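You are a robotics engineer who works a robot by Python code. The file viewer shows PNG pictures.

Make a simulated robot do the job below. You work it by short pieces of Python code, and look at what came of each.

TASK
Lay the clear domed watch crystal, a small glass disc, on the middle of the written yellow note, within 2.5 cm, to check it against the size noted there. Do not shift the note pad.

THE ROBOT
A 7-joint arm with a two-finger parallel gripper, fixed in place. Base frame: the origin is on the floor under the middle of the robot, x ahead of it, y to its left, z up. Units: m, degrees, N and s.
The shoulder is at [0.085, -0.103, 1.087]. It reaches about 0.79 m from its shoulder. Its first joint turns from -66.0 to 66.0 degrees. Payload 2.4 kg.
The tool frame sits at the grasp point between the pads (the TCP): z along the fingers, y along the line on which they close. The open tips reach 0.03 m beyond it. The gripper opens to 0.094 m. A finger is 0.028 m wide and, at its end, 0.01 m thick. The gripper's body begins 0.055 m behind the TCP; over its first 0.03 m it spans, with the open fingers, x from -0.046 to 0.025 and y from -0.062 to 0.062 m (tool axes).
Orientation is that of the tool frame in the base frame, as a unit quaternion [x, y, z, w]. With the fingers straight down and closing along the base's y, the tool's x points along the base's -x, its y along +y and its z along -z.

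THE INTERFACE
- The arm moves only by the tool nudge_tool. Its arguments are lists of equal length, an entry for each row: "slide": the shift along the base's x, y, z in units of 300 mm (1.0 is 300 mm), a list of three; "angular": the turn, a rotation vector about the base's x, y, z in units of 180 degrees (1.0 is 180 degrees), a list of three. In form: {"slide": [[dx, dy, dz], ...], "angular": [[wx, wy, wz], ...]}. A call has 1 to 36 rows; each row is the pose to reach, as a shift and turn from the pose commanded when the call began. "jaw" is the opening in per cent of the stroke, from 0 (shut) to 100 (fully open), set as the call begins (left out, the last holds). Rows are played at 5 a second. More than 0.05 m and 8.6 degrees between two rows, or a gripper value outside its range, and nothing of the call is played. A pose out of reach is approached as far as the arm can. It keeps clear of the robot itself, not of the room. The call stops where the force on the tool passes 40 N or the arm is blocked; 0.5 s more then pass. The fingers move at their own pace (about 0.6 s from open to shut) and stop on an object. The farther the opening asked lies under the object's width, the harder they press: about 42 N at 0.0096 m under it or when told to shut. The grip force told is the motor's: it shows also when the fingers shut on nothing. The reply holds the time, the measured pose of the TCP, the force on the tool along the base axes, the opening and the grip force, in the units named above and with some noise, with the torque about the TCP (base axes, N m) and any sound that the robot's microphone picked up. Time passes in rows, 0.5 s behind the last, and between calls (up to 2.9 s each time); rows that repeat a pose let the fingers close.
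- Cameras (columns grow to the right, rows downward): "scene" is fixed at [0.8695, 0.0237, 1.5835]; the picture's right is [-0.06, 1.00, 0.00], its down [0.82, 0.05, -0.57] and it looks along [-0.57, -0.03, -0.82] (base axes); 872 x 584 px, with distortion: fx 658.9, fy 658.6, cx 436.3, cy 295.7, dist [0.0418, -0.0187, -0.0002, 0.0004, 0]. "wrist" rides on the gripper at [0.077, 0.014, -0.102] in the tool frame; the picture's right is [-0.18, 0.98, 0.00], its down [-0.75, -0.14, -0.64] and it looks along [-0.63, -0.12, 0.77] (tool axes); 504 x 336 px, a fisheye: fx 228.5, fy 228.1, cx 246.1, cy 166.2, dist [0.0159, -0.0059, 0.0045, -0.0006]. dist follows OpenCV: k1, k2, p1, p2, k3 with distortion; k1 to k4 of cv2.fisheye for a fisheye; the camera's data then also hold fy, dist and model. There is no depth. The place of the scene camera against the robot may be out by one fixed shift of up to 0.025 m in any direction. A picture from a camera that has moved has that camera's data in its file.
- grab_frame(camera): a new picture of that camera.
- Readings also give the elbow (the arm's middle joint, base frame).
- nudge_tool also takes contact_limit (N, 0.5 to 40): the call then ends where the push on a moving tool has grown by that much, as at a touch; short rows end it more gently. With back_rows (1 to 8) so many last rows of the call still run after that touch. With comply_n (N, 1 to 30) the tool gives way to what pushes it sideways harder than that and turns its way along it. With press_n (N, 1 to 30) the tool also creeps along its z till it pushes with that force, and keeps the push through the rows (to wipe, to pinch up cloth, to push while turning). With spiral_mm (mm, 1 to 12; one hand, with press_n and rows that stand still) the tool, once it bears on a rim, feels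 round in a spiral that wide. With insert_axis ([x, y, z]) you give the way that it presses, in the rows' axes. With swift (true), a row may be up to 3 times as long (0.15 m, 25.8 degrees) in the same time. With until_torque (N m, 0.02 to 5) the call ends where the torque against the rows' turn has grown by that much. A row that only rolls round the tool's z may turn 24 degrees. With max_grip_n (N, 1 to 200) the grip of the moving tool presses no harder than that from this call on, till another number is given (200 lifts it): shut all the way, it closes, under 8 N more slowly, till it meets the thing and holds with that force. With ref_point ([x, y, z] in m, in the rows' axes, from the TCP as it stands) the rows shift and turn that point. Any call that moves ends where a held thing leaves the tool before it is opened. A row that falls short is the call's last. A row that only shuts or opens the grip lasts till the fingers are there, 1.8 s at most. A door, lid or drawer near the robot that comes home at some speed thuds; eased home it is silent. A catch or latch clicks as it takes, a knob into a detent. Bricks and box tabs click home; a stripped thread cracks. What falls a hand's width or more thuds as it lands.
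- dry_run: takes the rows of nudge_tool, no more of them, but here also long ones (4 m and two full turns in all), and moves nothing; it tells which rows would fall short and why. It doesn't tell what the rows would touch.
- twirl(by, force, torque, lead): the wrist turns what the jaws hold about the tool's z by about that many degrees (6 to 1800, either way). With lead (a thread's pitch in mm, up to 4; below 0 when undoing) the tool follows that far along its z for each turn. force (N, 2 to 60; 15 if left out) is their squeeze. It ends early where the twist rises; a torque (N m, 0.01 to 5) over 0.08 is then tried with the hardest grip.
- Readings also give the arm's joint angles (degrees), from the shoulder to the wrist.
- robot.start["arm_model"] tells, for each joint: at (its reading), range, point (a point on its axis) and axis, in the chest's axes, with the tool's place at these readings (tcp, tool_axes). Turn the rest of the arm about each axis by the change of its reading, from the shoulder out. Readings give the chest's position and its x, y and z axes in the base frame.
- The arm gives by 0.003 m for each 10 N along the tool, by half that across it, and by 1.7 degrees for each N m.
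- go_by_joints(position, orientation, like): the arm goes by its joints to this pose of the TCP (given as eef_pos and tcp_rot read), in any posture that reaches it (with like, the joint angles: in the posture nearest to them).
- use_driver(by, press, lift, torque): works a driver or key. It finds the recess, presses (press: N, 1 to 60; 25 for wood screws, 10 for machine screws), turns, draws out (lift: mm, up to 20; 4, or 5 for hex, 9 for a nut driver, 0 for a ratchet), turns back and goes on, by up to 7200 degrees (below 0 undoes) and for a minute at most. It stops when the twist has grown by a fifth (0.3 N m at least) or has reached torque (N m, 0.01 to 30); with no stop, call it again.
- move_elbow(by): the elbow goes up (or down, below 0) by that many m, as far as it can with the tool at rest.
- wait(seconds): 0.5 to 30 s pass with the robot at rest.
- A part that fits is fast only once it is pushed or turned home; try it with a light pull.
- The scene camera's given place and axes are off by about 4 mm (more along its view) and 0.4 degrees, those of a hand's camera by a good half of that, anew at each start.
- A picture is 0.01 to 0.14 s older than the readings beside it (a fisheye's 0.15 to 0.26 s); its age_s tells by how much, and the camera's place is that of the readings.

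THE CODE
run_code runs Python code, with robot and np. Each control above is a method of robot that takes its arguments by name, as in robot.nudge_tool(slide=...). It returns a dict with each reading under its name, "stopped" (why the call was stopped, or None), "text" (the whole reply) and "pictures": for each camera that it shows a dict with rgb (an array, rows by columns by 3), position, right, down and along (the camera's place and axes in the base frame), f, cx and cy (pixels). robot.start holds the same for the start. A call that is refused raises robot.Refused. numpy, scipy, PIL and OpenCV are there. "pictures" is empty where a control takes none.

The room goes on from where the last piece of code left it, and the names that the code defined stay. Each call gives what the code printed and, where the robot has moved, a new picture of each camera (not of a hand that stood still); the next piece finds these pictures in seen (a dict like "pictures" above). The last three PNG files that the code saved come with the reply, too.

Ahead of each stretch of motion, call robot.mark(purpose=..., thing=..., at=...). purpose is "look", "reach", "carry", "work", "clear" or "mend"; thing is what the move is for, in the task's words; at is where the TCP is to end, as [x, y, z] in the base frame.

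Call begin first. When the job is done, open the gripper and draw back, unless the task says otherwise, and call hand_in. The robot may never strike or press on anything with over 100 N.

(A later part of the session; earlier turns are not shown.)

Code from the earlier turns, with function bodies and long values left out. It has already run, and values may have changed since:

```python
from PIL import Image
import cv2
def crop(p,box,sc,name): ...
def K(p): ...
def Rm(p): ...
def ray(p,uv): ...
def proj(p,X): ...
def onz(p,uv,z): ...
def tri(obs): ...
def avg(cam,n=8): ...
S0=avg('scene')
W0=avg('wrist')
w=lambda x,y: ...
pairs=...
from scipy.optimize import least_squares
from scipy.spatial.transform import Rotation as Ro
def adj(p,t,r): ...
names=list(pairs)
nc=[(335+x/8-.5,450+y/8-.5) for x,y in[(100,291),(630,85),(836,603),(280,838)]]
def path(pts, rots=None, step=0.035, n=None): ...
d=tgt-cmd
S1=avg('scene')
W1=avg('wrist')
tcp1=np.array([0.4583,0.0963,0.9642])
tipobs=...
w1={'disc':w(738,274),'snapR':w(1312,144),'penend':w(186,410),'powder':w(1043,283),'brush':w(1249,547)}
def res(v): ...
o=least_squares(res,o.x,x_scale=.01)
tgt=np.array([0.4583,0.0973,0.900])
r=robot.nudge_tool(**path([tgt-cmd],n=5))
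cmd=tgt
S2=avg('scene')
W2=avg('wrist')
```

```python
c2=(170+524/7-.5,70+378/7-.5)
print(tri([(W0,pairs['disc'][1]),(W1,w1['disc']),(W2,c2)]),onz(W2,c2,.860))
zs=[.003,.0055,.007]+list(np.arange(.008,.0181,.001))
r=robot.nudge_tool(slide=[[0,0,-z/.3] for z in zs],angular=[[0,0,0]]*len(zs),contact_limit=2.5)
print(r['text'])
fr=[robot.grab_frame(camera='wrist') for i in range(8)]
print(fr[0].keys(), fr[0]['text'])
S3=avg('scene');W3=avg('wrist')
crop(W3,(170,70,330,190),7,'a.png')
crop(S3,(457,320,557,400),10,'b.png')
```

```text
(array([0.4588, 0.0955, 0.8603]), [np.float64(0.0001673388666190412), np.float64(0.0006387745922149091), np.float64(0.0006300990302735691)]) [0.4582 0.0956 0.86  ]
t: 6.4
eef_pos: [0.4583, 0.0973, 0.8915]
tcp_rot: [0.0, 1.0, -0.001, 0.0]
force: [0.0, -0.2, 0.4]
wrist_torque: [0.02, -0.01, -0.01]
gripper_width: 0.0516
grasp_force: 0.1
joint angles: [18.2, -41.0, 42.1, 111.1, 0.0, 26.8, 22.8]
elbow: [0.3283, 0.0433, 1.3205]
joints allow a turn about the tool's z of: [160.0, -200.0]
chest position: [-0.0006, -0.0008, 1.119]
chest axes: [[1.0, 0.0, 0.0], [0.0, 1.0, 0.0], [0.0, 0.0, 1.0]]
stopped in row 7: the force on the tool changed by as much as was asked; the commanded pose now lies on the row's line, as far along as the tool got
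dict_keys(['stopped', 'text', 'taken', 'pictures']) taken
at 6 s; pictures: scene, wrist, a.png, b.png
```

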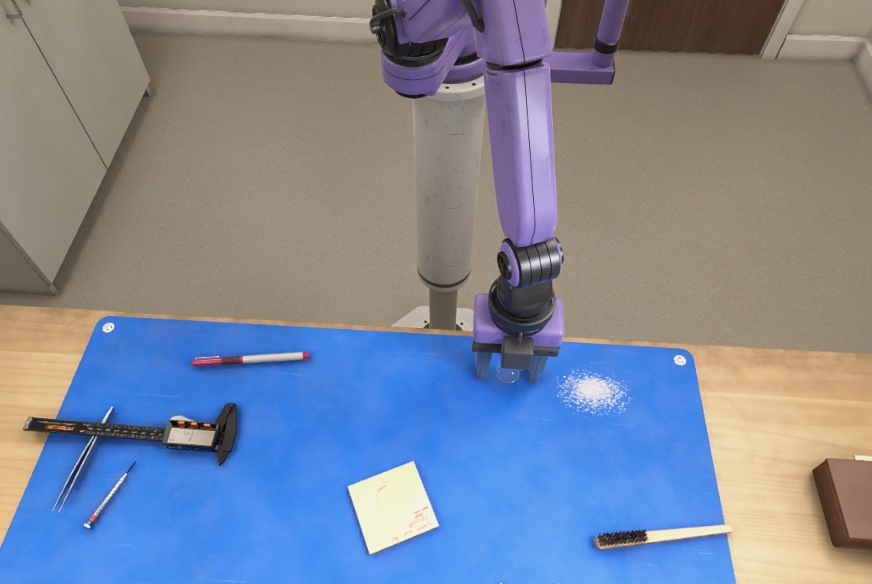

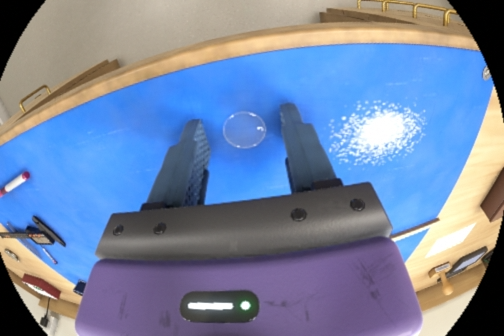

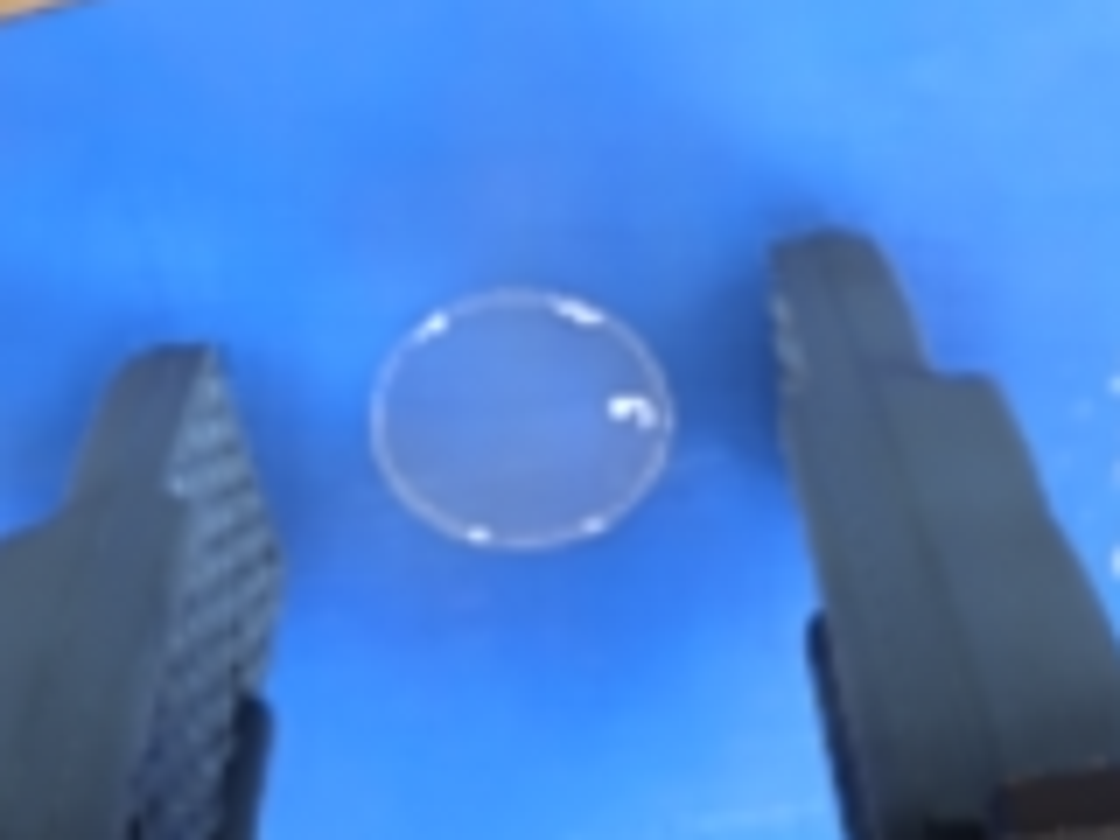

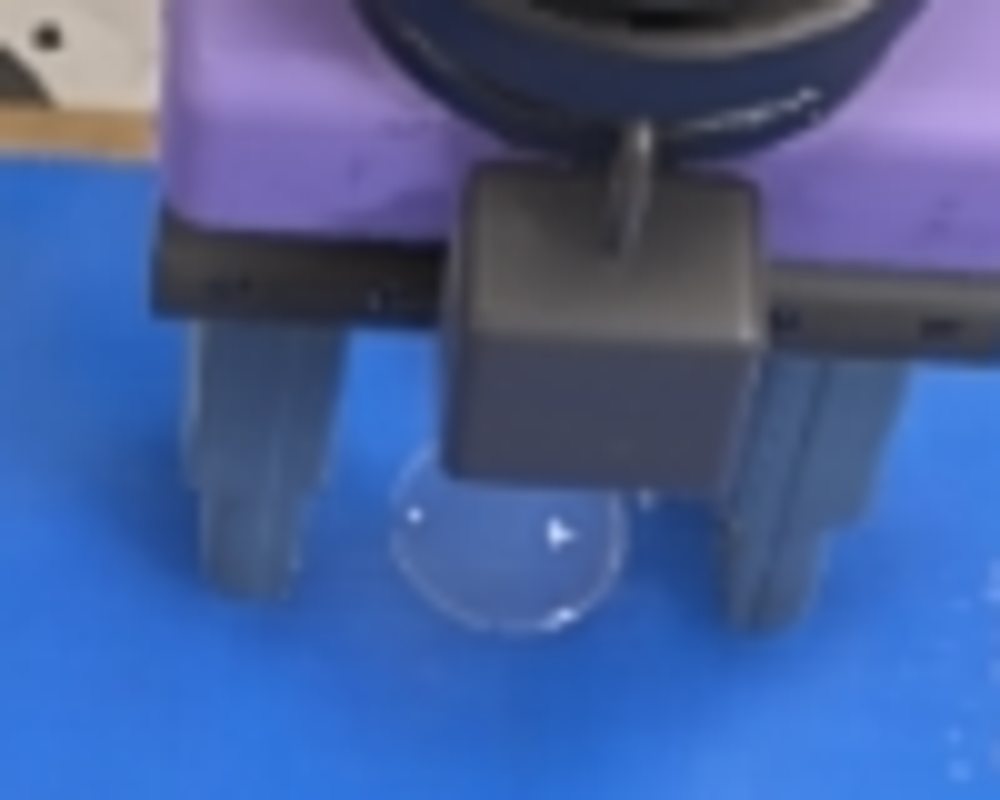

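```python
print(W0['position'],W1['position'],W2['position'],W3['position'])
r=robot.wait(seconds=0.5);print(r['text'])
c3=(170+522/7-.5,70+418/7-.5)
print(tri([(W0,pairs['disc'][1]),(W1,w1['disc']),(W2,c2),(W3,c3)]),onz(W3,c3,.862))
```

```text
[ 0.2254 -0.1191  1.227 ] [0.382  0.1104 1.066 ] [0.3815 0.1112 1.0009] [0.3819 0.1134 0.9928]
t: 6.9
eef_pos: [0.4582, 0.0968, 0.8917]
tcp_rot: [0.0, 1.0, -0.001, 0.001]
force: [-0.9, -0.2, -0.3]
mean force: [-0.07, 0.63, 0.14]
wrist_torque: [-0.01, 0.01, 0.0]
gripper_width: 0.0516
grasp_force: 0.2
joint angles: [18.3, -41.1, 42.0, 111.4, 0.0, 26.6, 22.9]
elbow: [0.3249, 0.0415, 1.3187]
chest position: [-0.0006, -0.0008, 1.119]
chest axes: [[1.0, 0.0, 0.0], [0.0, 1.0, 0.0], [0.0, 0.0, 1.0]]
(array([0.4593, 0.096 , 0.8593]), [np.float64(0.00018890363782233282), np.float64(0.0009760414698605215), np.float64(0.000849896509827211), np.float64(0.001311754990594893)]) [0.4579 0.0977 0.862 ]
at 7 s; pictures: scene, wrist
```

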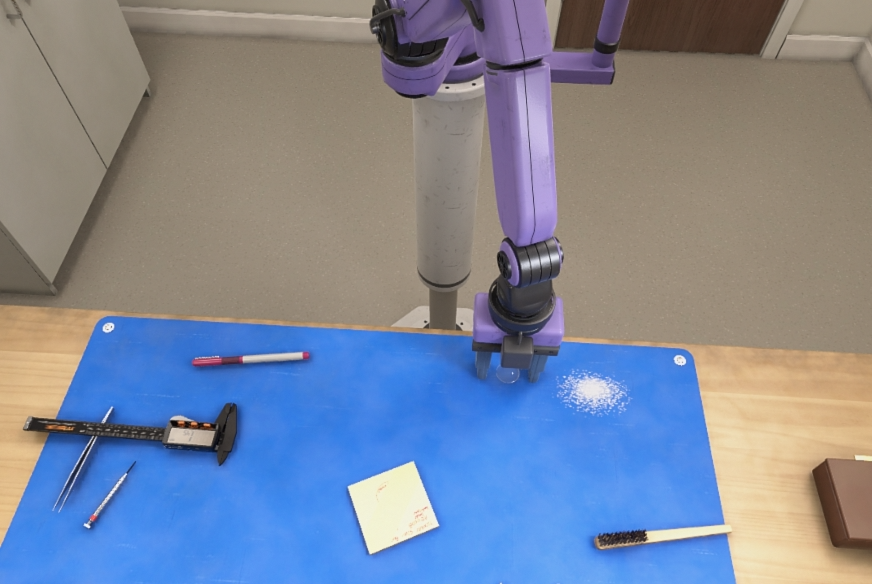

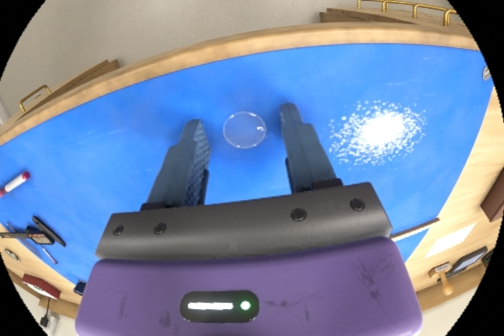

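```python
r=robot.nudge_tool(slide=[[0,0,0]],angular=[[0,0,0]],jaw=0,max_grip_n=6)
print(r['text'])
S4=avg('scene');W4=avg('wrist')
crop(W4,(170,70,330,190),7,'a.png')
crop(S4,(457,320,557,400),10,'b.png')
```

```text
t: 9.6
eef_pos: [0.4585, 0.0967, 0.8918]
tcp_rot: [0.0, 1.0, -0.001, 0.001]
force: [-0.5, 0.1, -0.1]
mean force: [0.1, -0.03, -0.08]
wrist_torque: [-0.03, 0.06, -0.05]
gripper_width: 0.0276
grasp_force: 5.7
joint angles: [18.3, -41.1, 42.0, 111.3, 0.0, 26.6, 22.8]
elbow: [0.3249, 0.0391, 1.3187]
joints allow a turn about the tool's z of: [160.0, -200.0]
chest position: [-0.0006, -0.0008, 1.119]
chest axes: [[1.0, 0.0, 0.0], [0.0, 1.0, 0.0], [0.0, 0.0, 1.0]]
at 10 s; pictures: scene, wrist, a.png, b.png
```

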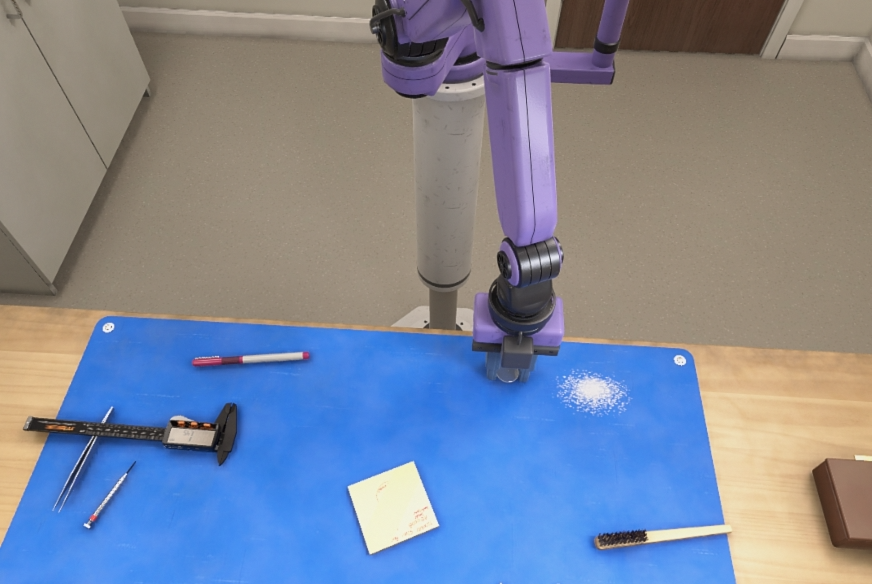

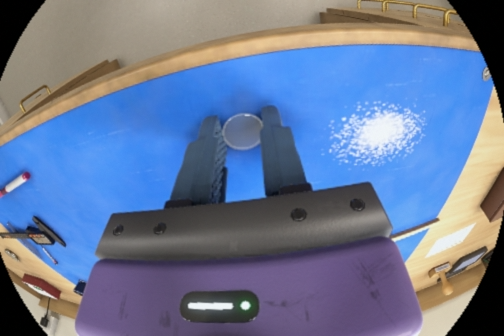

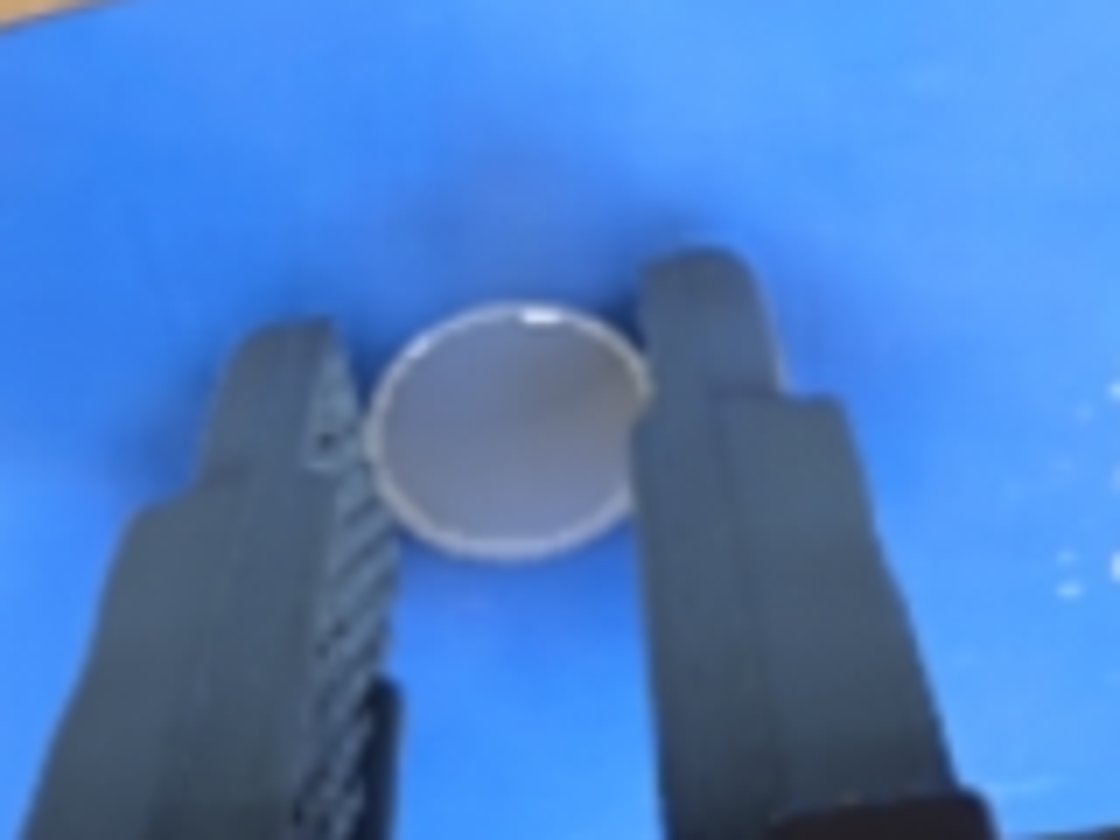

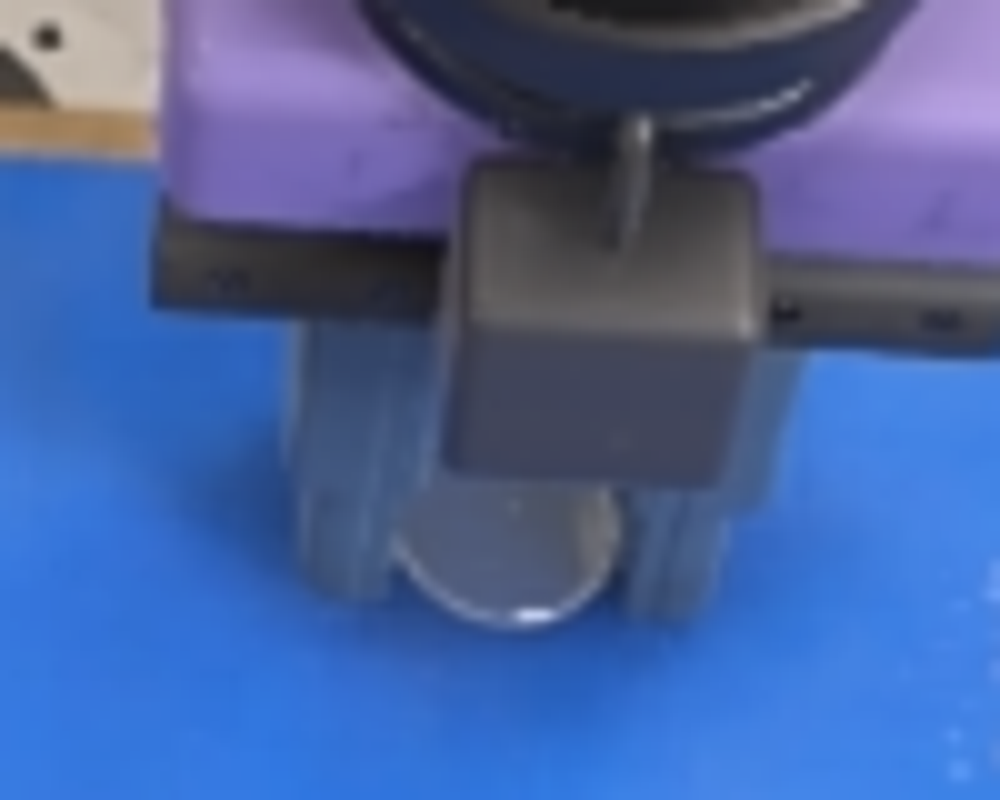

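```python
Sa=adj(S0,o.x[:3],o.x[3:6])
off=np.array([0.4585,0.0973,0])-onz(Sa,(507.3,372.2),.863)*[1,1,0]
N=np.array([onz(Sa,c,.867) for c in nc]).mean(0)+off;print(off,N)
cmd=np.array([0.4584,0.0970,0.8917])
tgt=np.array([N[0],N[1],0.915]);d=tgt-cmd
robot.mark(purpose='carry',thing='clear domed watch crystal',at=[float(N[0]),float(N[1]),0.898])
r=robot.nudge_tool(**path([[0,0,.06],d+[0,0,.035],d],n=13));cmd=tgt
print(r['text'])
S5=avg('scene');W5=avg('wrist')
crop(W5,(140,30,350,210),5,'a.png')
crop(S5,(320,420,470,570),6,'b.png')
```

```text
[-0.0021  0.0002  0.    ] [ 0.631 -0.027  0.867]
t: 12.3
eef_pos: [0.5896, 0.0024, 0.9373]
tcp_rot: [0.0, 1.0, -0.001, 0.002]
force: [0.1, -1.1, -0.1]
wrist_torque: [0.03, -0.03, -0.01]
gripper_width: 0.0065
grasp_force: 0.1
joint angles: [20.0, -26.0, 50.5, 78.8, -0.1, 50.6, 6.0]
elbow: [0.3646, -0.0197, 1.2869]
joints allow a turn about the tool's z of: [170.0, -180.0]
chest position: [-0.0006, -0.0008, 1.119]
chest axes: [[1.0, 0.0, 0.0], [0.0, 1.0, 0.0], [0.0, 0.0, 1.0]]
stopped in row 9: the held thing left the tool; the commanded pose is now the measured one
at 12 s; pictures: scene, wrist, a.png, b.png
```

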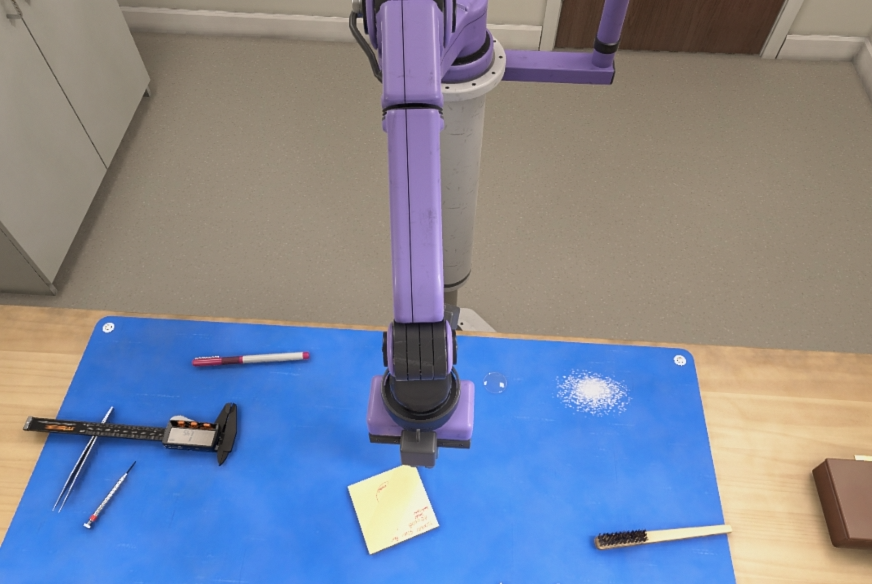

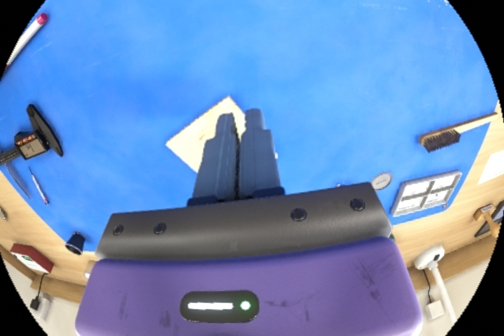

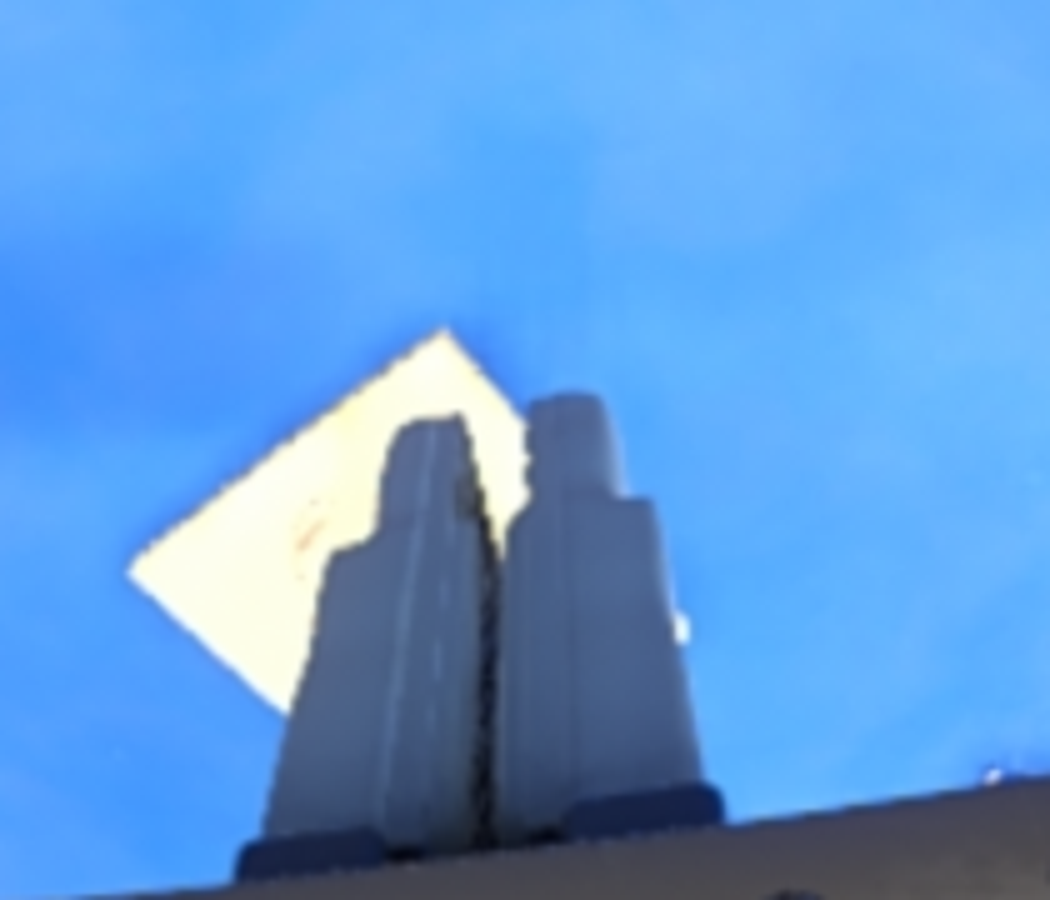

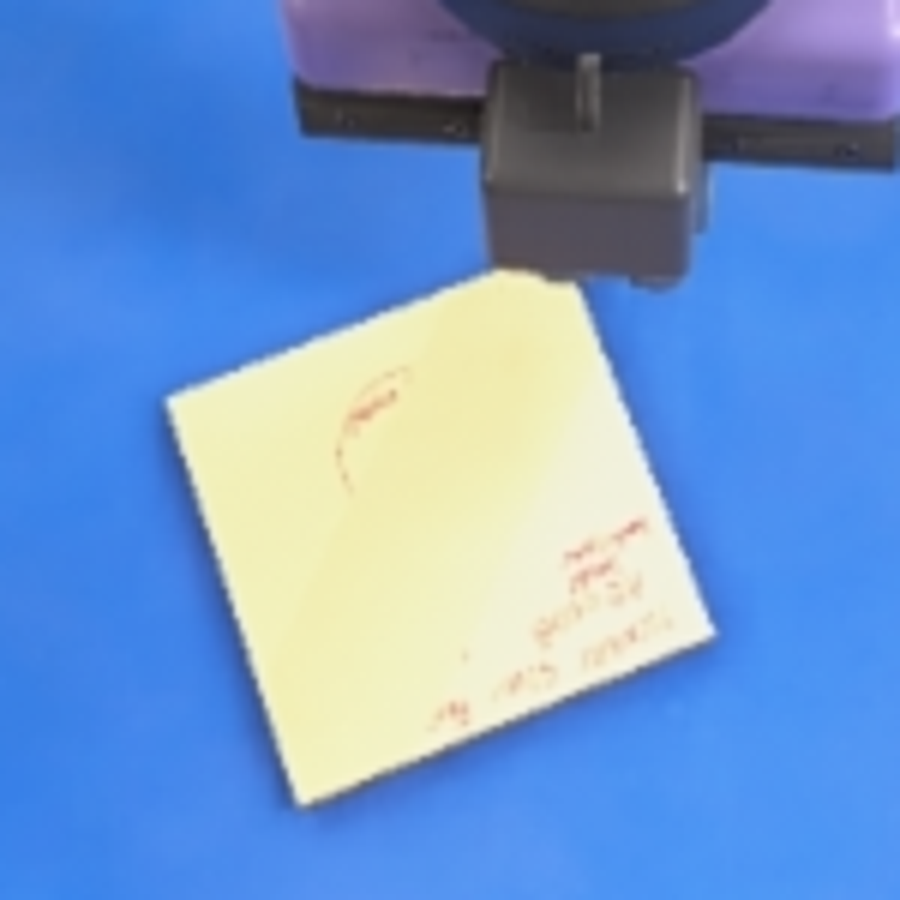

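```python
S5=avg('scene',16)
def tile(items,name):
    ims=[]
    for p,box,sc in items:
        im=Image.fromarray(np.clip(p['rgb'],0,255).astype(np.uint8)).crop(box);ims.append(im.resize((im.width*sc,im.height*sc),Image.LANCZOS))
    o_=Image.new('RGB',(sum(i.width for i in ims),max(i.height for i in ims)));x=0
    for i in ims:o_.paste(i,(x,0));x+=i.width
    o_.save(name)
tile([(S0,(487,352,527,392),12),(S4,(487,352,527,392),12),(S5,(475,363,515,403),12)],'a.png')
tile([(W3,(210,95,280,165),11),(W4,(210,95,280,165),11)],'b.png')
crop(W5,(320,150,470,230),9,'c.png')
```

```text
at 12 s; pictures: a.png, b.png, c.png
```

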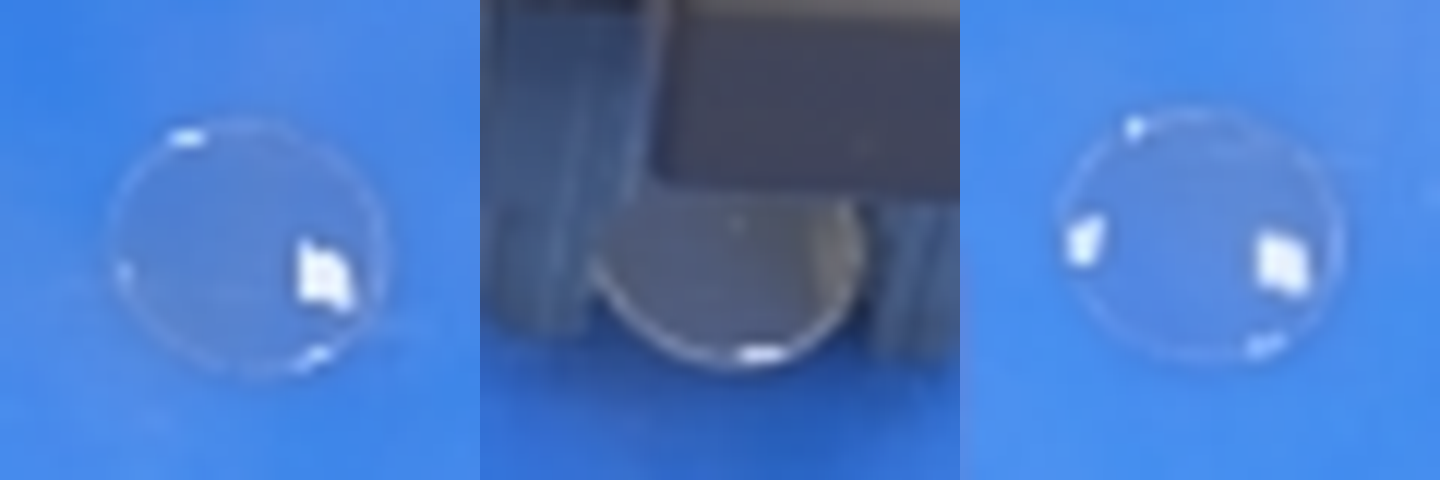

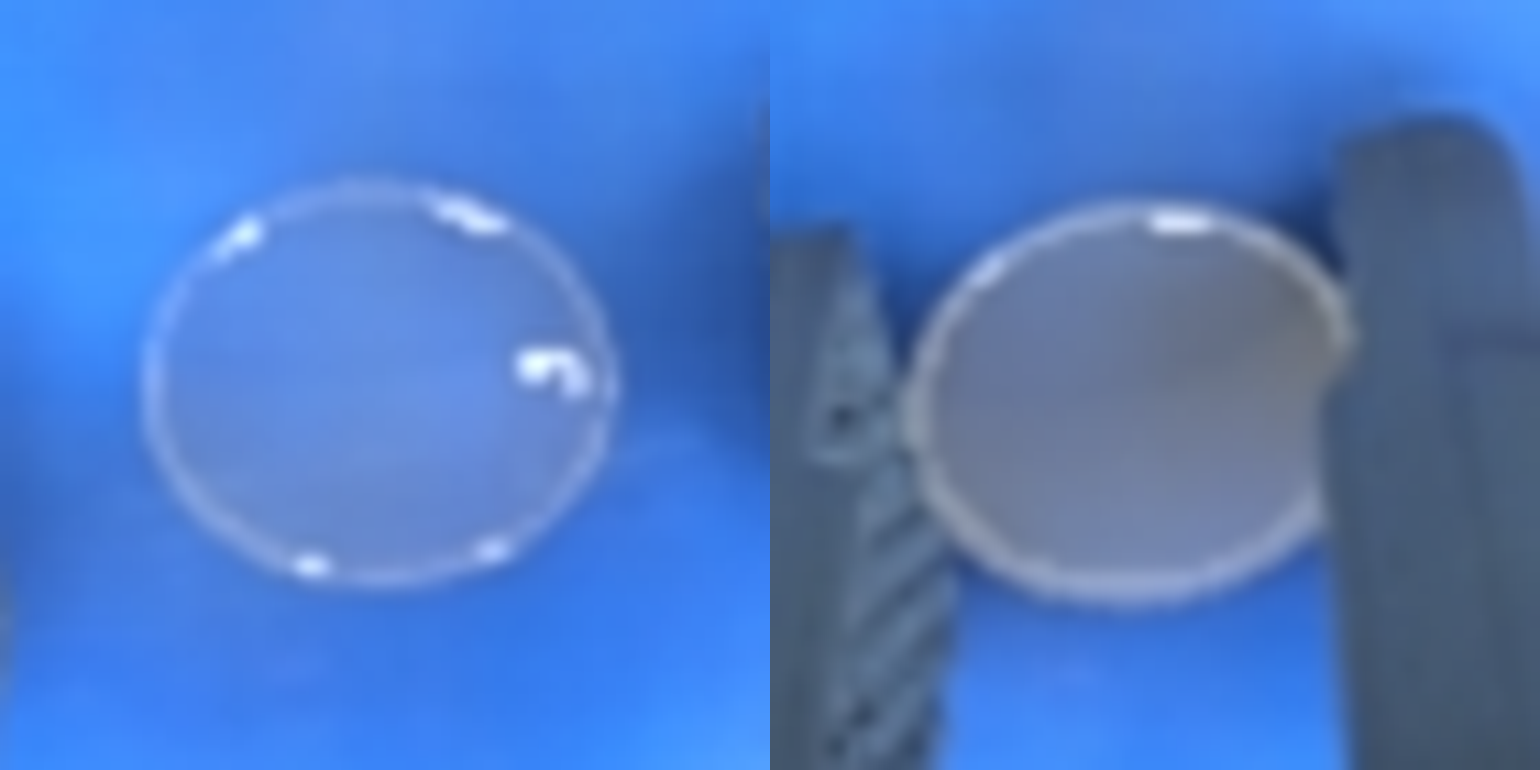

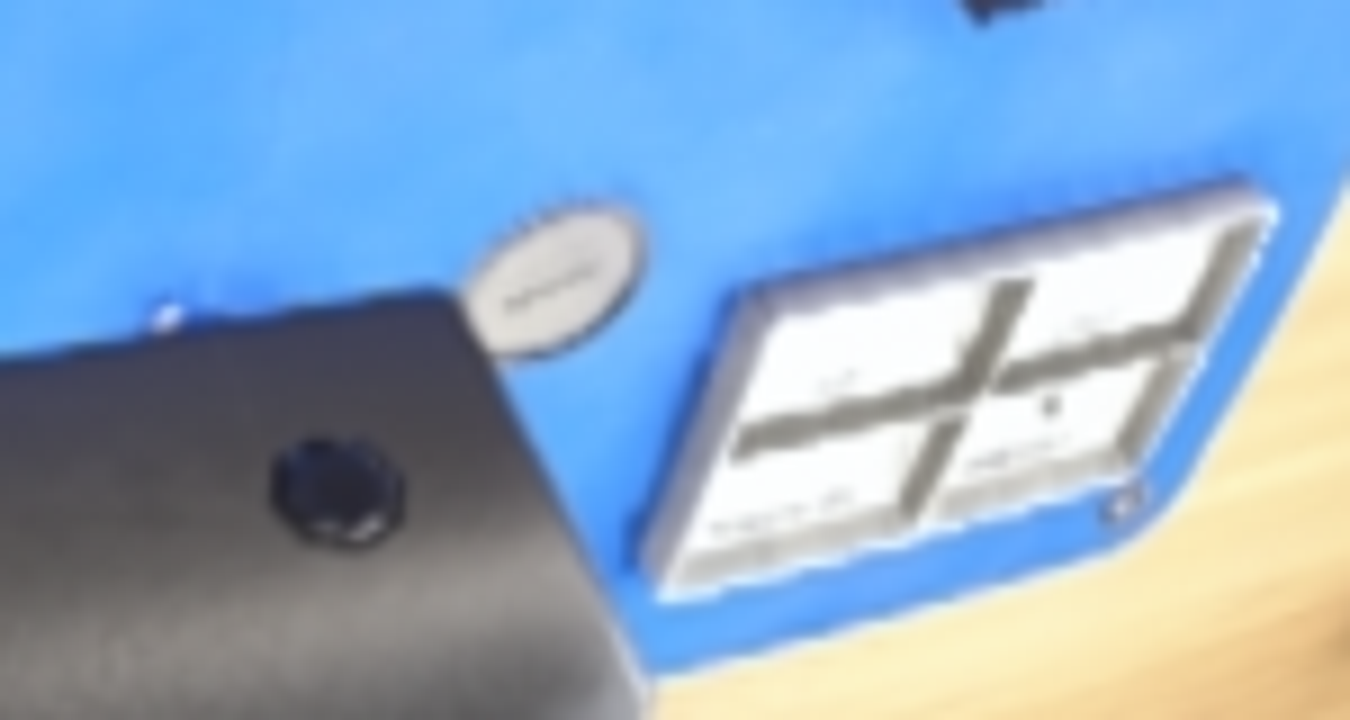

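```python
from scipy.ndimage import map_coordinates,gaussian_filter
def rim(p,c,a,b,angs,wd=2.5):
    R=p['rgb'][:,:,0]*.5+p['rgb'][:,:,1]*.5;R=R-gaussian_filter(R,2.);out=[]
    for t in np.radians(angs):
        e=np.array([a*np.cos(t),b*np.sin(t)]);L=np.linalg.norm(e);s=np.linspace(L-wd,L+wd,101)
        P=np.array(c)+s[:,None]*e/L;v=map_coordinates(R,[P[:,1],P[:,0]],order=3);i=v.argmax()
        if 0<i<100: out.append(P[i])
    return np.array(out)
A=np.arange(0,360,8)
rw3=rim(W3,c3,21,18,A);rw4=rim(W4,(243,131),20.5,17.5,np.arange(36,335,8))
rs3=rim(S3,(507.3,372.3),11.2,10.3,np.arange(-10,200,8),1.8);rs4=rim(S4,(507,371.5),11.2,10.3,np.arange(0,168,8),2)
W3b=dict(W4);W3b['rgb']=W3['rgb'];W3b['position']=W4['position']-[0,0,.0005]
def cres(v,obs,rad=None):
    c=v[:3];n=np.array([v[3],v[4],1.]);n/=np.linalg.norm(n);rr=v[5] if rad is None else rad;out=[]
    for p,pts in obs:
        for uv in pts:
            o_,d=ray(p,uv);X=o_+d*((c-o_)@n)/(d@n);out.append((np.linalg.norm(X-c)-rr)*1e3)
    return np.array(out)
f=least_squares(lambda v:cres([v[0],v[1],.862,0,0,v[2]],[(W3b,rw3)]),[.458,.097,.014],x_scale=.001,loss='soft_l1',f_scale=.15);print(f.x,np.std(f.fun))
g=least_squares(lambda v:cres([v[0],v[1],.862,0,0,f.x[2]],[(Sa,rs3)]),[.458,.097],x_scale=.001,loss='soft_l1',f_scale=.15);print(g.x,np.std(g.fun))
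Sb=adj(Sa,np.r_[f.x[:2]-g.x,0],np.zeros(3))
for obs in([(W3b,rw3),(Sb,rs3)],[(W4,rw4),(Sb,rs4)]):
    h=least_squares(cres,[.458,.097,.862,0,0],args=(obs,f.x[2]),x_scale=[.001]*3+[.05]*2,loss='soft_l1',f_scale=.15);print(h.x,np.std(h.fun))
rs0=rim(S0,(507.3,372.3),11.2,10.3,A,1.5);rs5=rim(S5,(494.6,382),11.4,10.4,A,1.5)
for q in(rs0,rs5):
    g=least_squares(lambda v:cres([v[0],v[1],.862,0,0,v[2]],[(Sb,q)]),[.465,.09,.014],x_scale=.001,loss='cauchy',f_scale=.3);print(g.x,np.std(g.fun))
tile([(W1,(170,105,230,185),10),(W1,(265,90,325,170),10)],'a.png')
tile([(S0,(245,105,285,145),16),(S0,(345,105,385,145),16)],'b.png')
```

```text
[0.4567 0.0962 0.0135] 0.18745283059062212
[0.4603 0.0972] 0.4630635309922991
[0.4567 0.0962 0.8621 0.0107 0.0045] 0.3151026097485295
[0.4565 0.0956 0.8647 0.0972 0.0711] 0.2812296450632924
[0.4562 0.096  0.0139] 0.2433858498783017
[0.471  0.0807 0.0138] 0.4148891378820882
at 12 s; pictures: a.png, b.png
```

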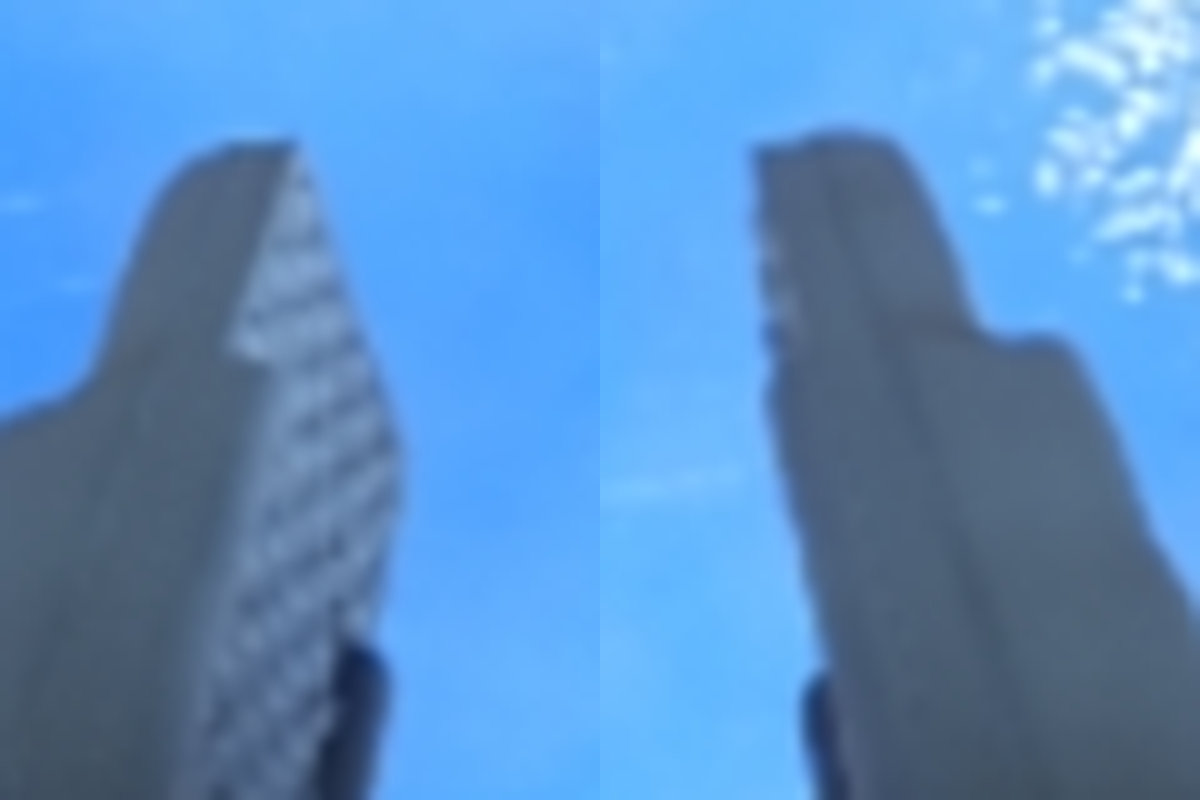

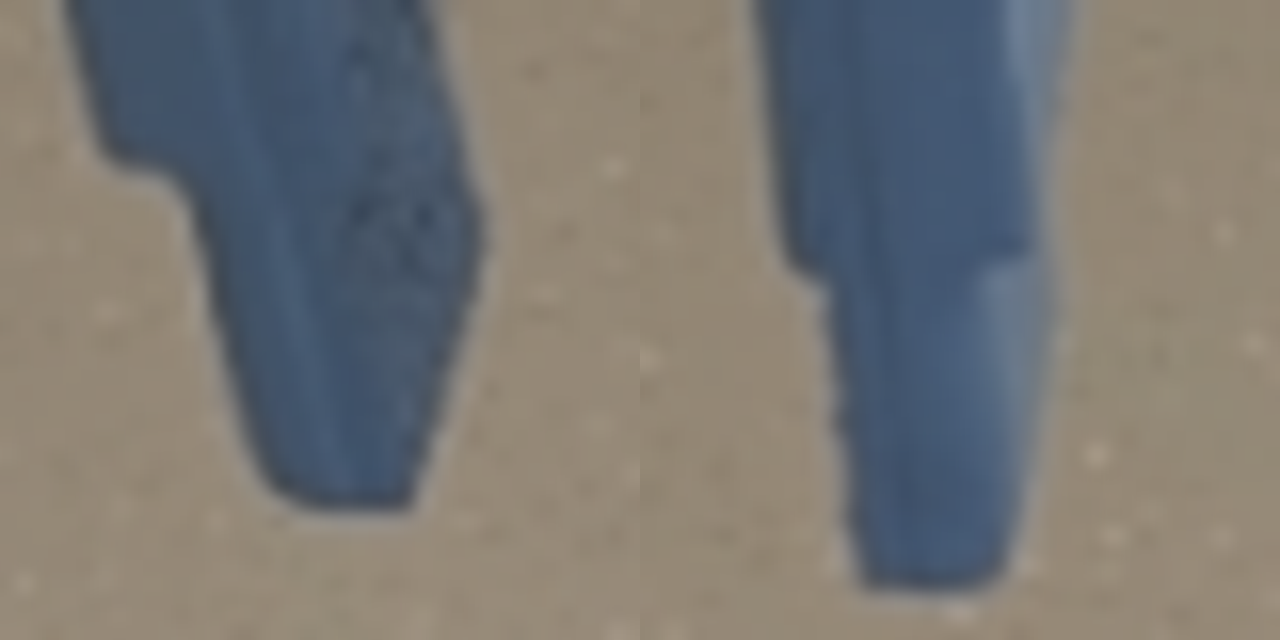

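```python
def sh(a,b,box):
    x0,y0,x1,y1=box
    A_=a['rgb'][y0:y1,x0:x1,0].astype(np.float32);B_=b['rgb'][y0:y1,x0:x1,0].astype(np.float32)
    M=np.eye(2,3,dtype=np.float32)
    try:
        cc,M=cv2.findTransformECC(A_,B_,M,cv2.MOTION_TRANSLATION,(3,200,1e-6),None,3);return M[:,2],round(cc,3)
    except Exception as e: return None
for n,b in dict(powder=(325,95,435,170),pen=(0,160,45,205),cal=(10,210,75,255),snap=(470,55,495,90),handles=(340,0,460,30),stamp=(420,240,470,280)).items():print(n,sh(W3,W4,b))
for n,b in dict(hand=(470,290,570,356),box=(500,335,536,360),wrist=(495,235,570,280),powder=(550,365,635,420)).items():print(n,sh(S3,S4,b),sh(S2,S3,b))
for q in (W2,W3,W4): print(q['position'],q['along'],q['right'])
tile([(S3,(475,345,545,395),10),(S4,(475,345,545,395),10)],'a.png')
```

```text
powder (array([-0.0854,  0.655 ], dtype=float32), 0.997)
pen (array([0.4126, 0.3373], dtype=float32), 0.984)
cal (array([0.2857, 0.1278], dtype=float32), 0.993)
snap (array([0.0673, 0.3771], dtype=float32), 0.988)
handles (array([0.2933, 0.3628], dtype=float32), 0.92)
stamp (array([-0.1432, -0.0209], dtype=float32), 0.994)
hand (array([-0.097 , -0.5583], dtype=float32), 0.997) (array([-0.5934,  3.7126], dtype=float32), 0.98)
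box (array([-0.0679, -0.5422], dtype=float32), 0.98) (array([-0.7125,  3.9589], dtype=float32), 0.985)
wrist (array([-0.1024, -0.701 ], dtype=float32), 0.997) (array([-0.9001,  5.2943], dtype=float32), 0.984)
powder (array([-0.0558, -0.0018], dtype=float32), 1.0) (array([0.0268, 0.0221], dtype=float32), 1.0)
[0.3815 0.1112 1.0009] [ 0.629  -0.1178 -0.7685] [ 0.1835  0.9831 -0.0005]
[0.3819 0.1134 0.9928] [ 0.6311 -0.1194 -0.7664] [ 0.1858  0.9826 -0.0001]
[0.3809 0.112  0.9919] [ 0.6304 -0.1193 -0.7671] [ 0.1848  0.9828 -0.0009]
at 12 s; pictures: a.png
```

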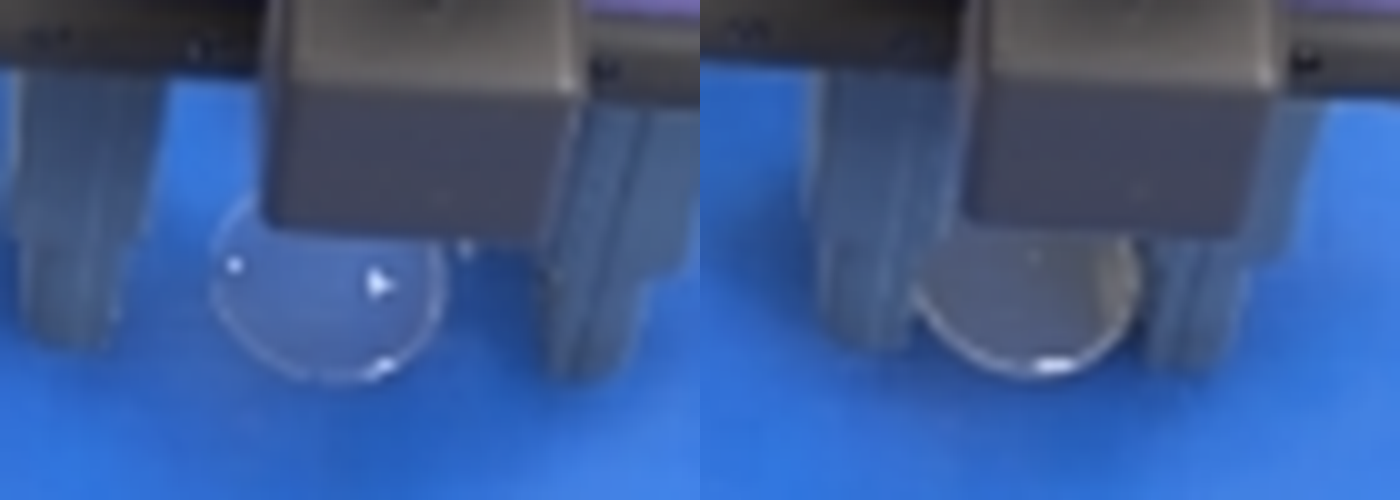

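```python
cmd=np.array([0.5896,0.0024,0.9373]);tgt=np.array([0.4727,0.0822,0.899]);d=tgt-cmd
robot.mark(purpose='mend',thing='clear domed watch crystal',at=[0.4727,0.0822,0.8905])
r=robot.nudge_tool(**path([d*[.8,.8,0],d*[1,1,.2],d],n=9),jaw=48);cmd=tgt
print(r['text'])
S6=avg('scene');W6=avg('wrist')
tile([(W2,(185,85,305,175),6),(W6,(185,85,305,175),6)],'a.png')
crop(S6,(445,330,545,410),10,'b.png')
```

```text
t: 14.8
eef_pos: [0.4726, 0.0819, 0.8984]
tcp_rot: [-0.001, 1.0, -0.001, 0.002]
force: [0.2, 0.1, -0.4]
wrist_torque: [0.01, -0.02, 0.02]
gripper_width: 0.045
grasp_force: 0.1
joint angles: [17.3, -36.8, 41.7, 109.7, -0.2, 28.5, 19.6]
elbow: [0.3288, 0.0338, 1.3183]
joints allow a turn about the tool's z of: [160.0, -190.0]
chest position: [-0.0006, -0.0008, 1.119]
chest axes: [[1.0, 0.0, 0.0], [0.0, 1.0, 0.0], [0.0, 0.0, 1.0]]
at 15 s; pictures: scene, wrist, a.png, b.png
```

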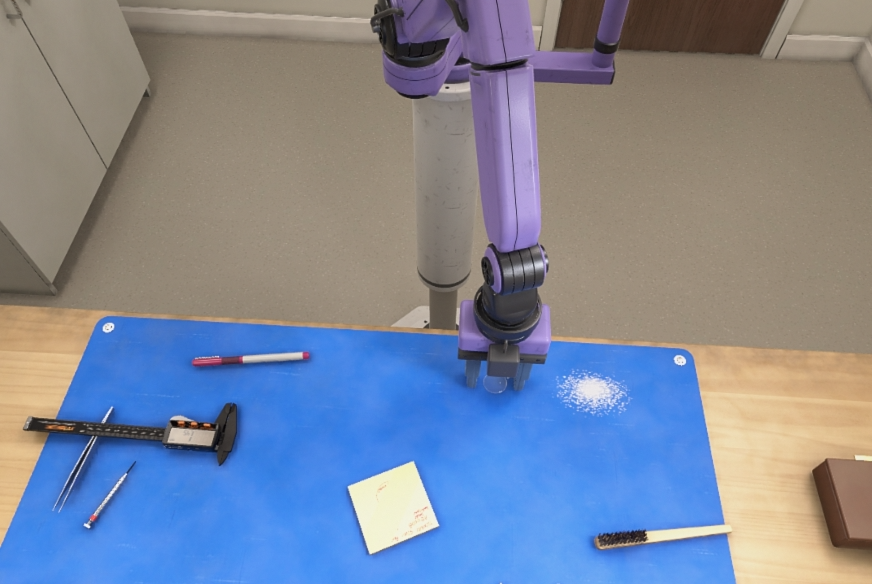

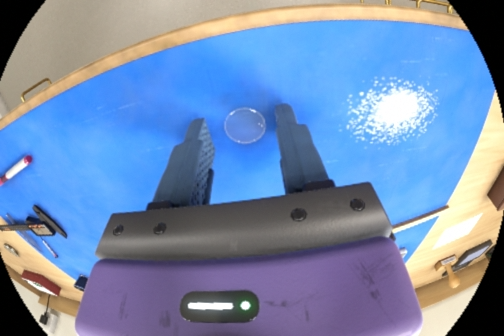

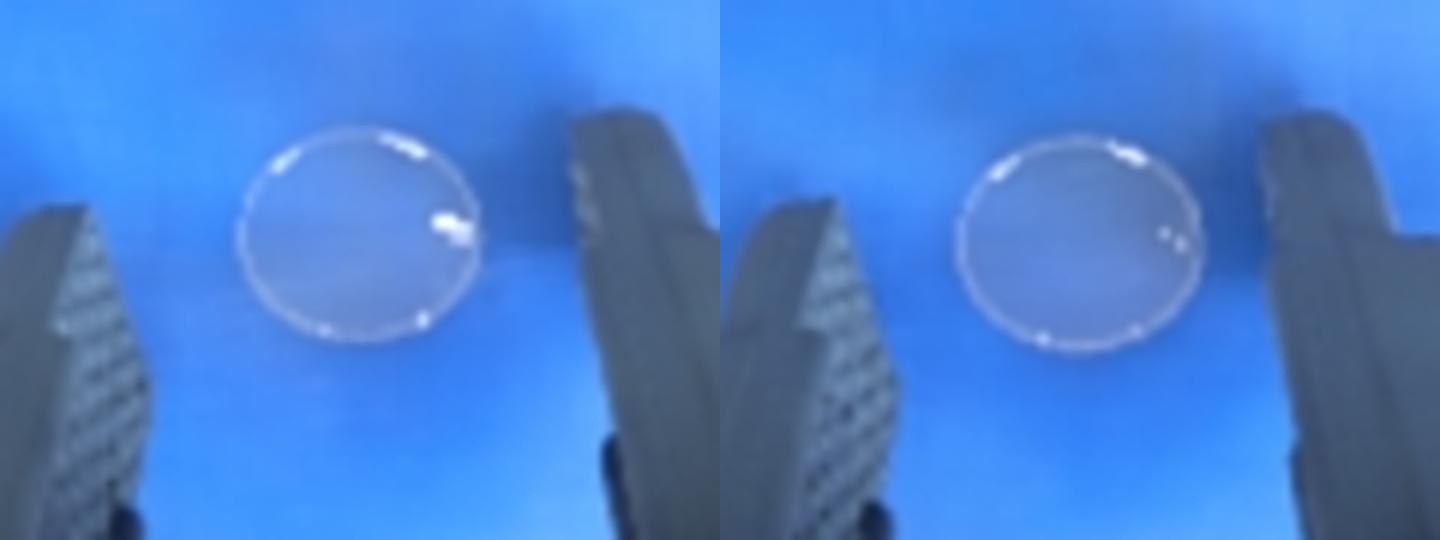

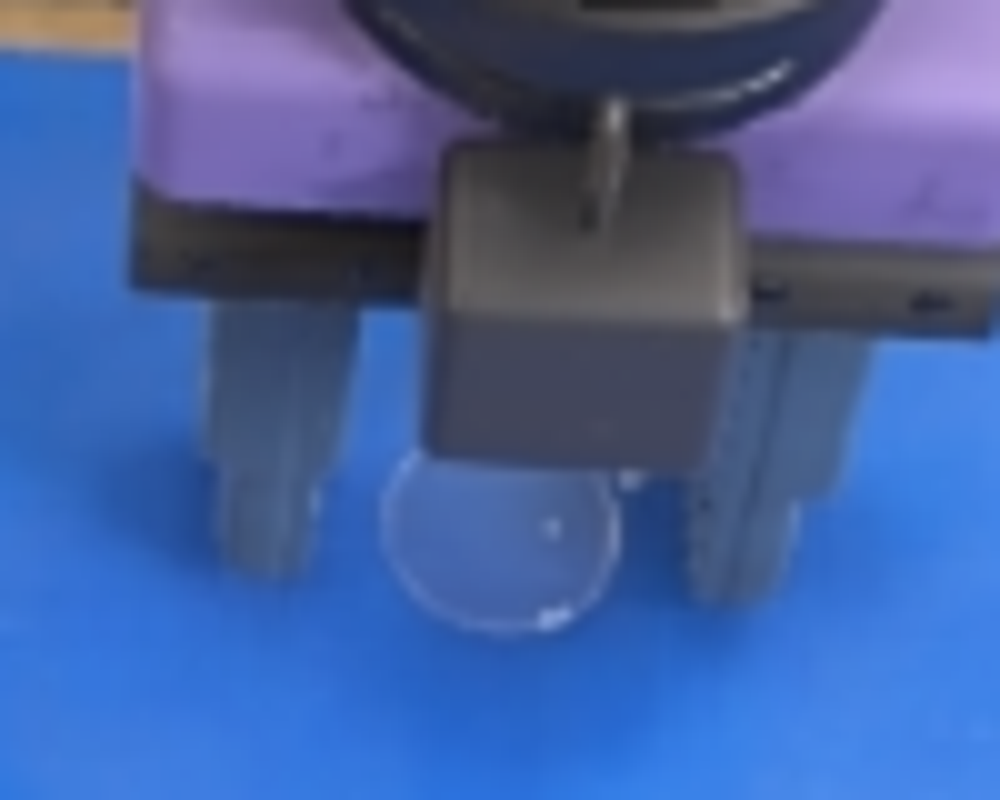

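```python
rv=(Ro.from_quat([0,1,0,0])*Ro.from_quat([0,1,-.001,.0018]).inv()).as_rotvec(degrees=True);print(rv)
zs=[.004,.0068,.0078,.0084,.0084,.0084]
r=robot.nudge_tool(slide=[[0,0,-z/.3] for z in zs],angular=[(rv/180).tolist()]*len(zs))
print(r['text'])
S7=avg('scene');W7=avg('wrist')
tile([(W3,(185,85,305,175),6),(W7,(185,85,305,175),6)],'a.png')
```

```text
[0.1146 0.2063 0.    ]
t: 16.1
eef_pos: [0.4725, 0.0824, 0.8924]
tcp_rot: [-0.001, 1.0, -0.001, 0.001]
force: [-0.1, -2.5, 5.5]
mean force: [-0.74, -2.3, 5.91]
wrist_torque: [0.02, 0.02, 0.03]
gripper_width: 0.0446
grasp_force: 0.0
joint angles: [17.3, -36.7, 42.8, 109.5, 0.0, 27.7, 19.4]
elbow: [0.3329, 0.0352, 1.3163]
joints allow a turn about the tool's z of: [160.0, -190.0]
chest position: [-0.0007, -0.0009, 1.119]
chest axes: [[1.0, 0.0, 0.0001], [0.0, 1.0, 0.0001], [-0.0001, -0.0001, 1.0]]
at 16 s; pictures: scene, wrist, a.png
```

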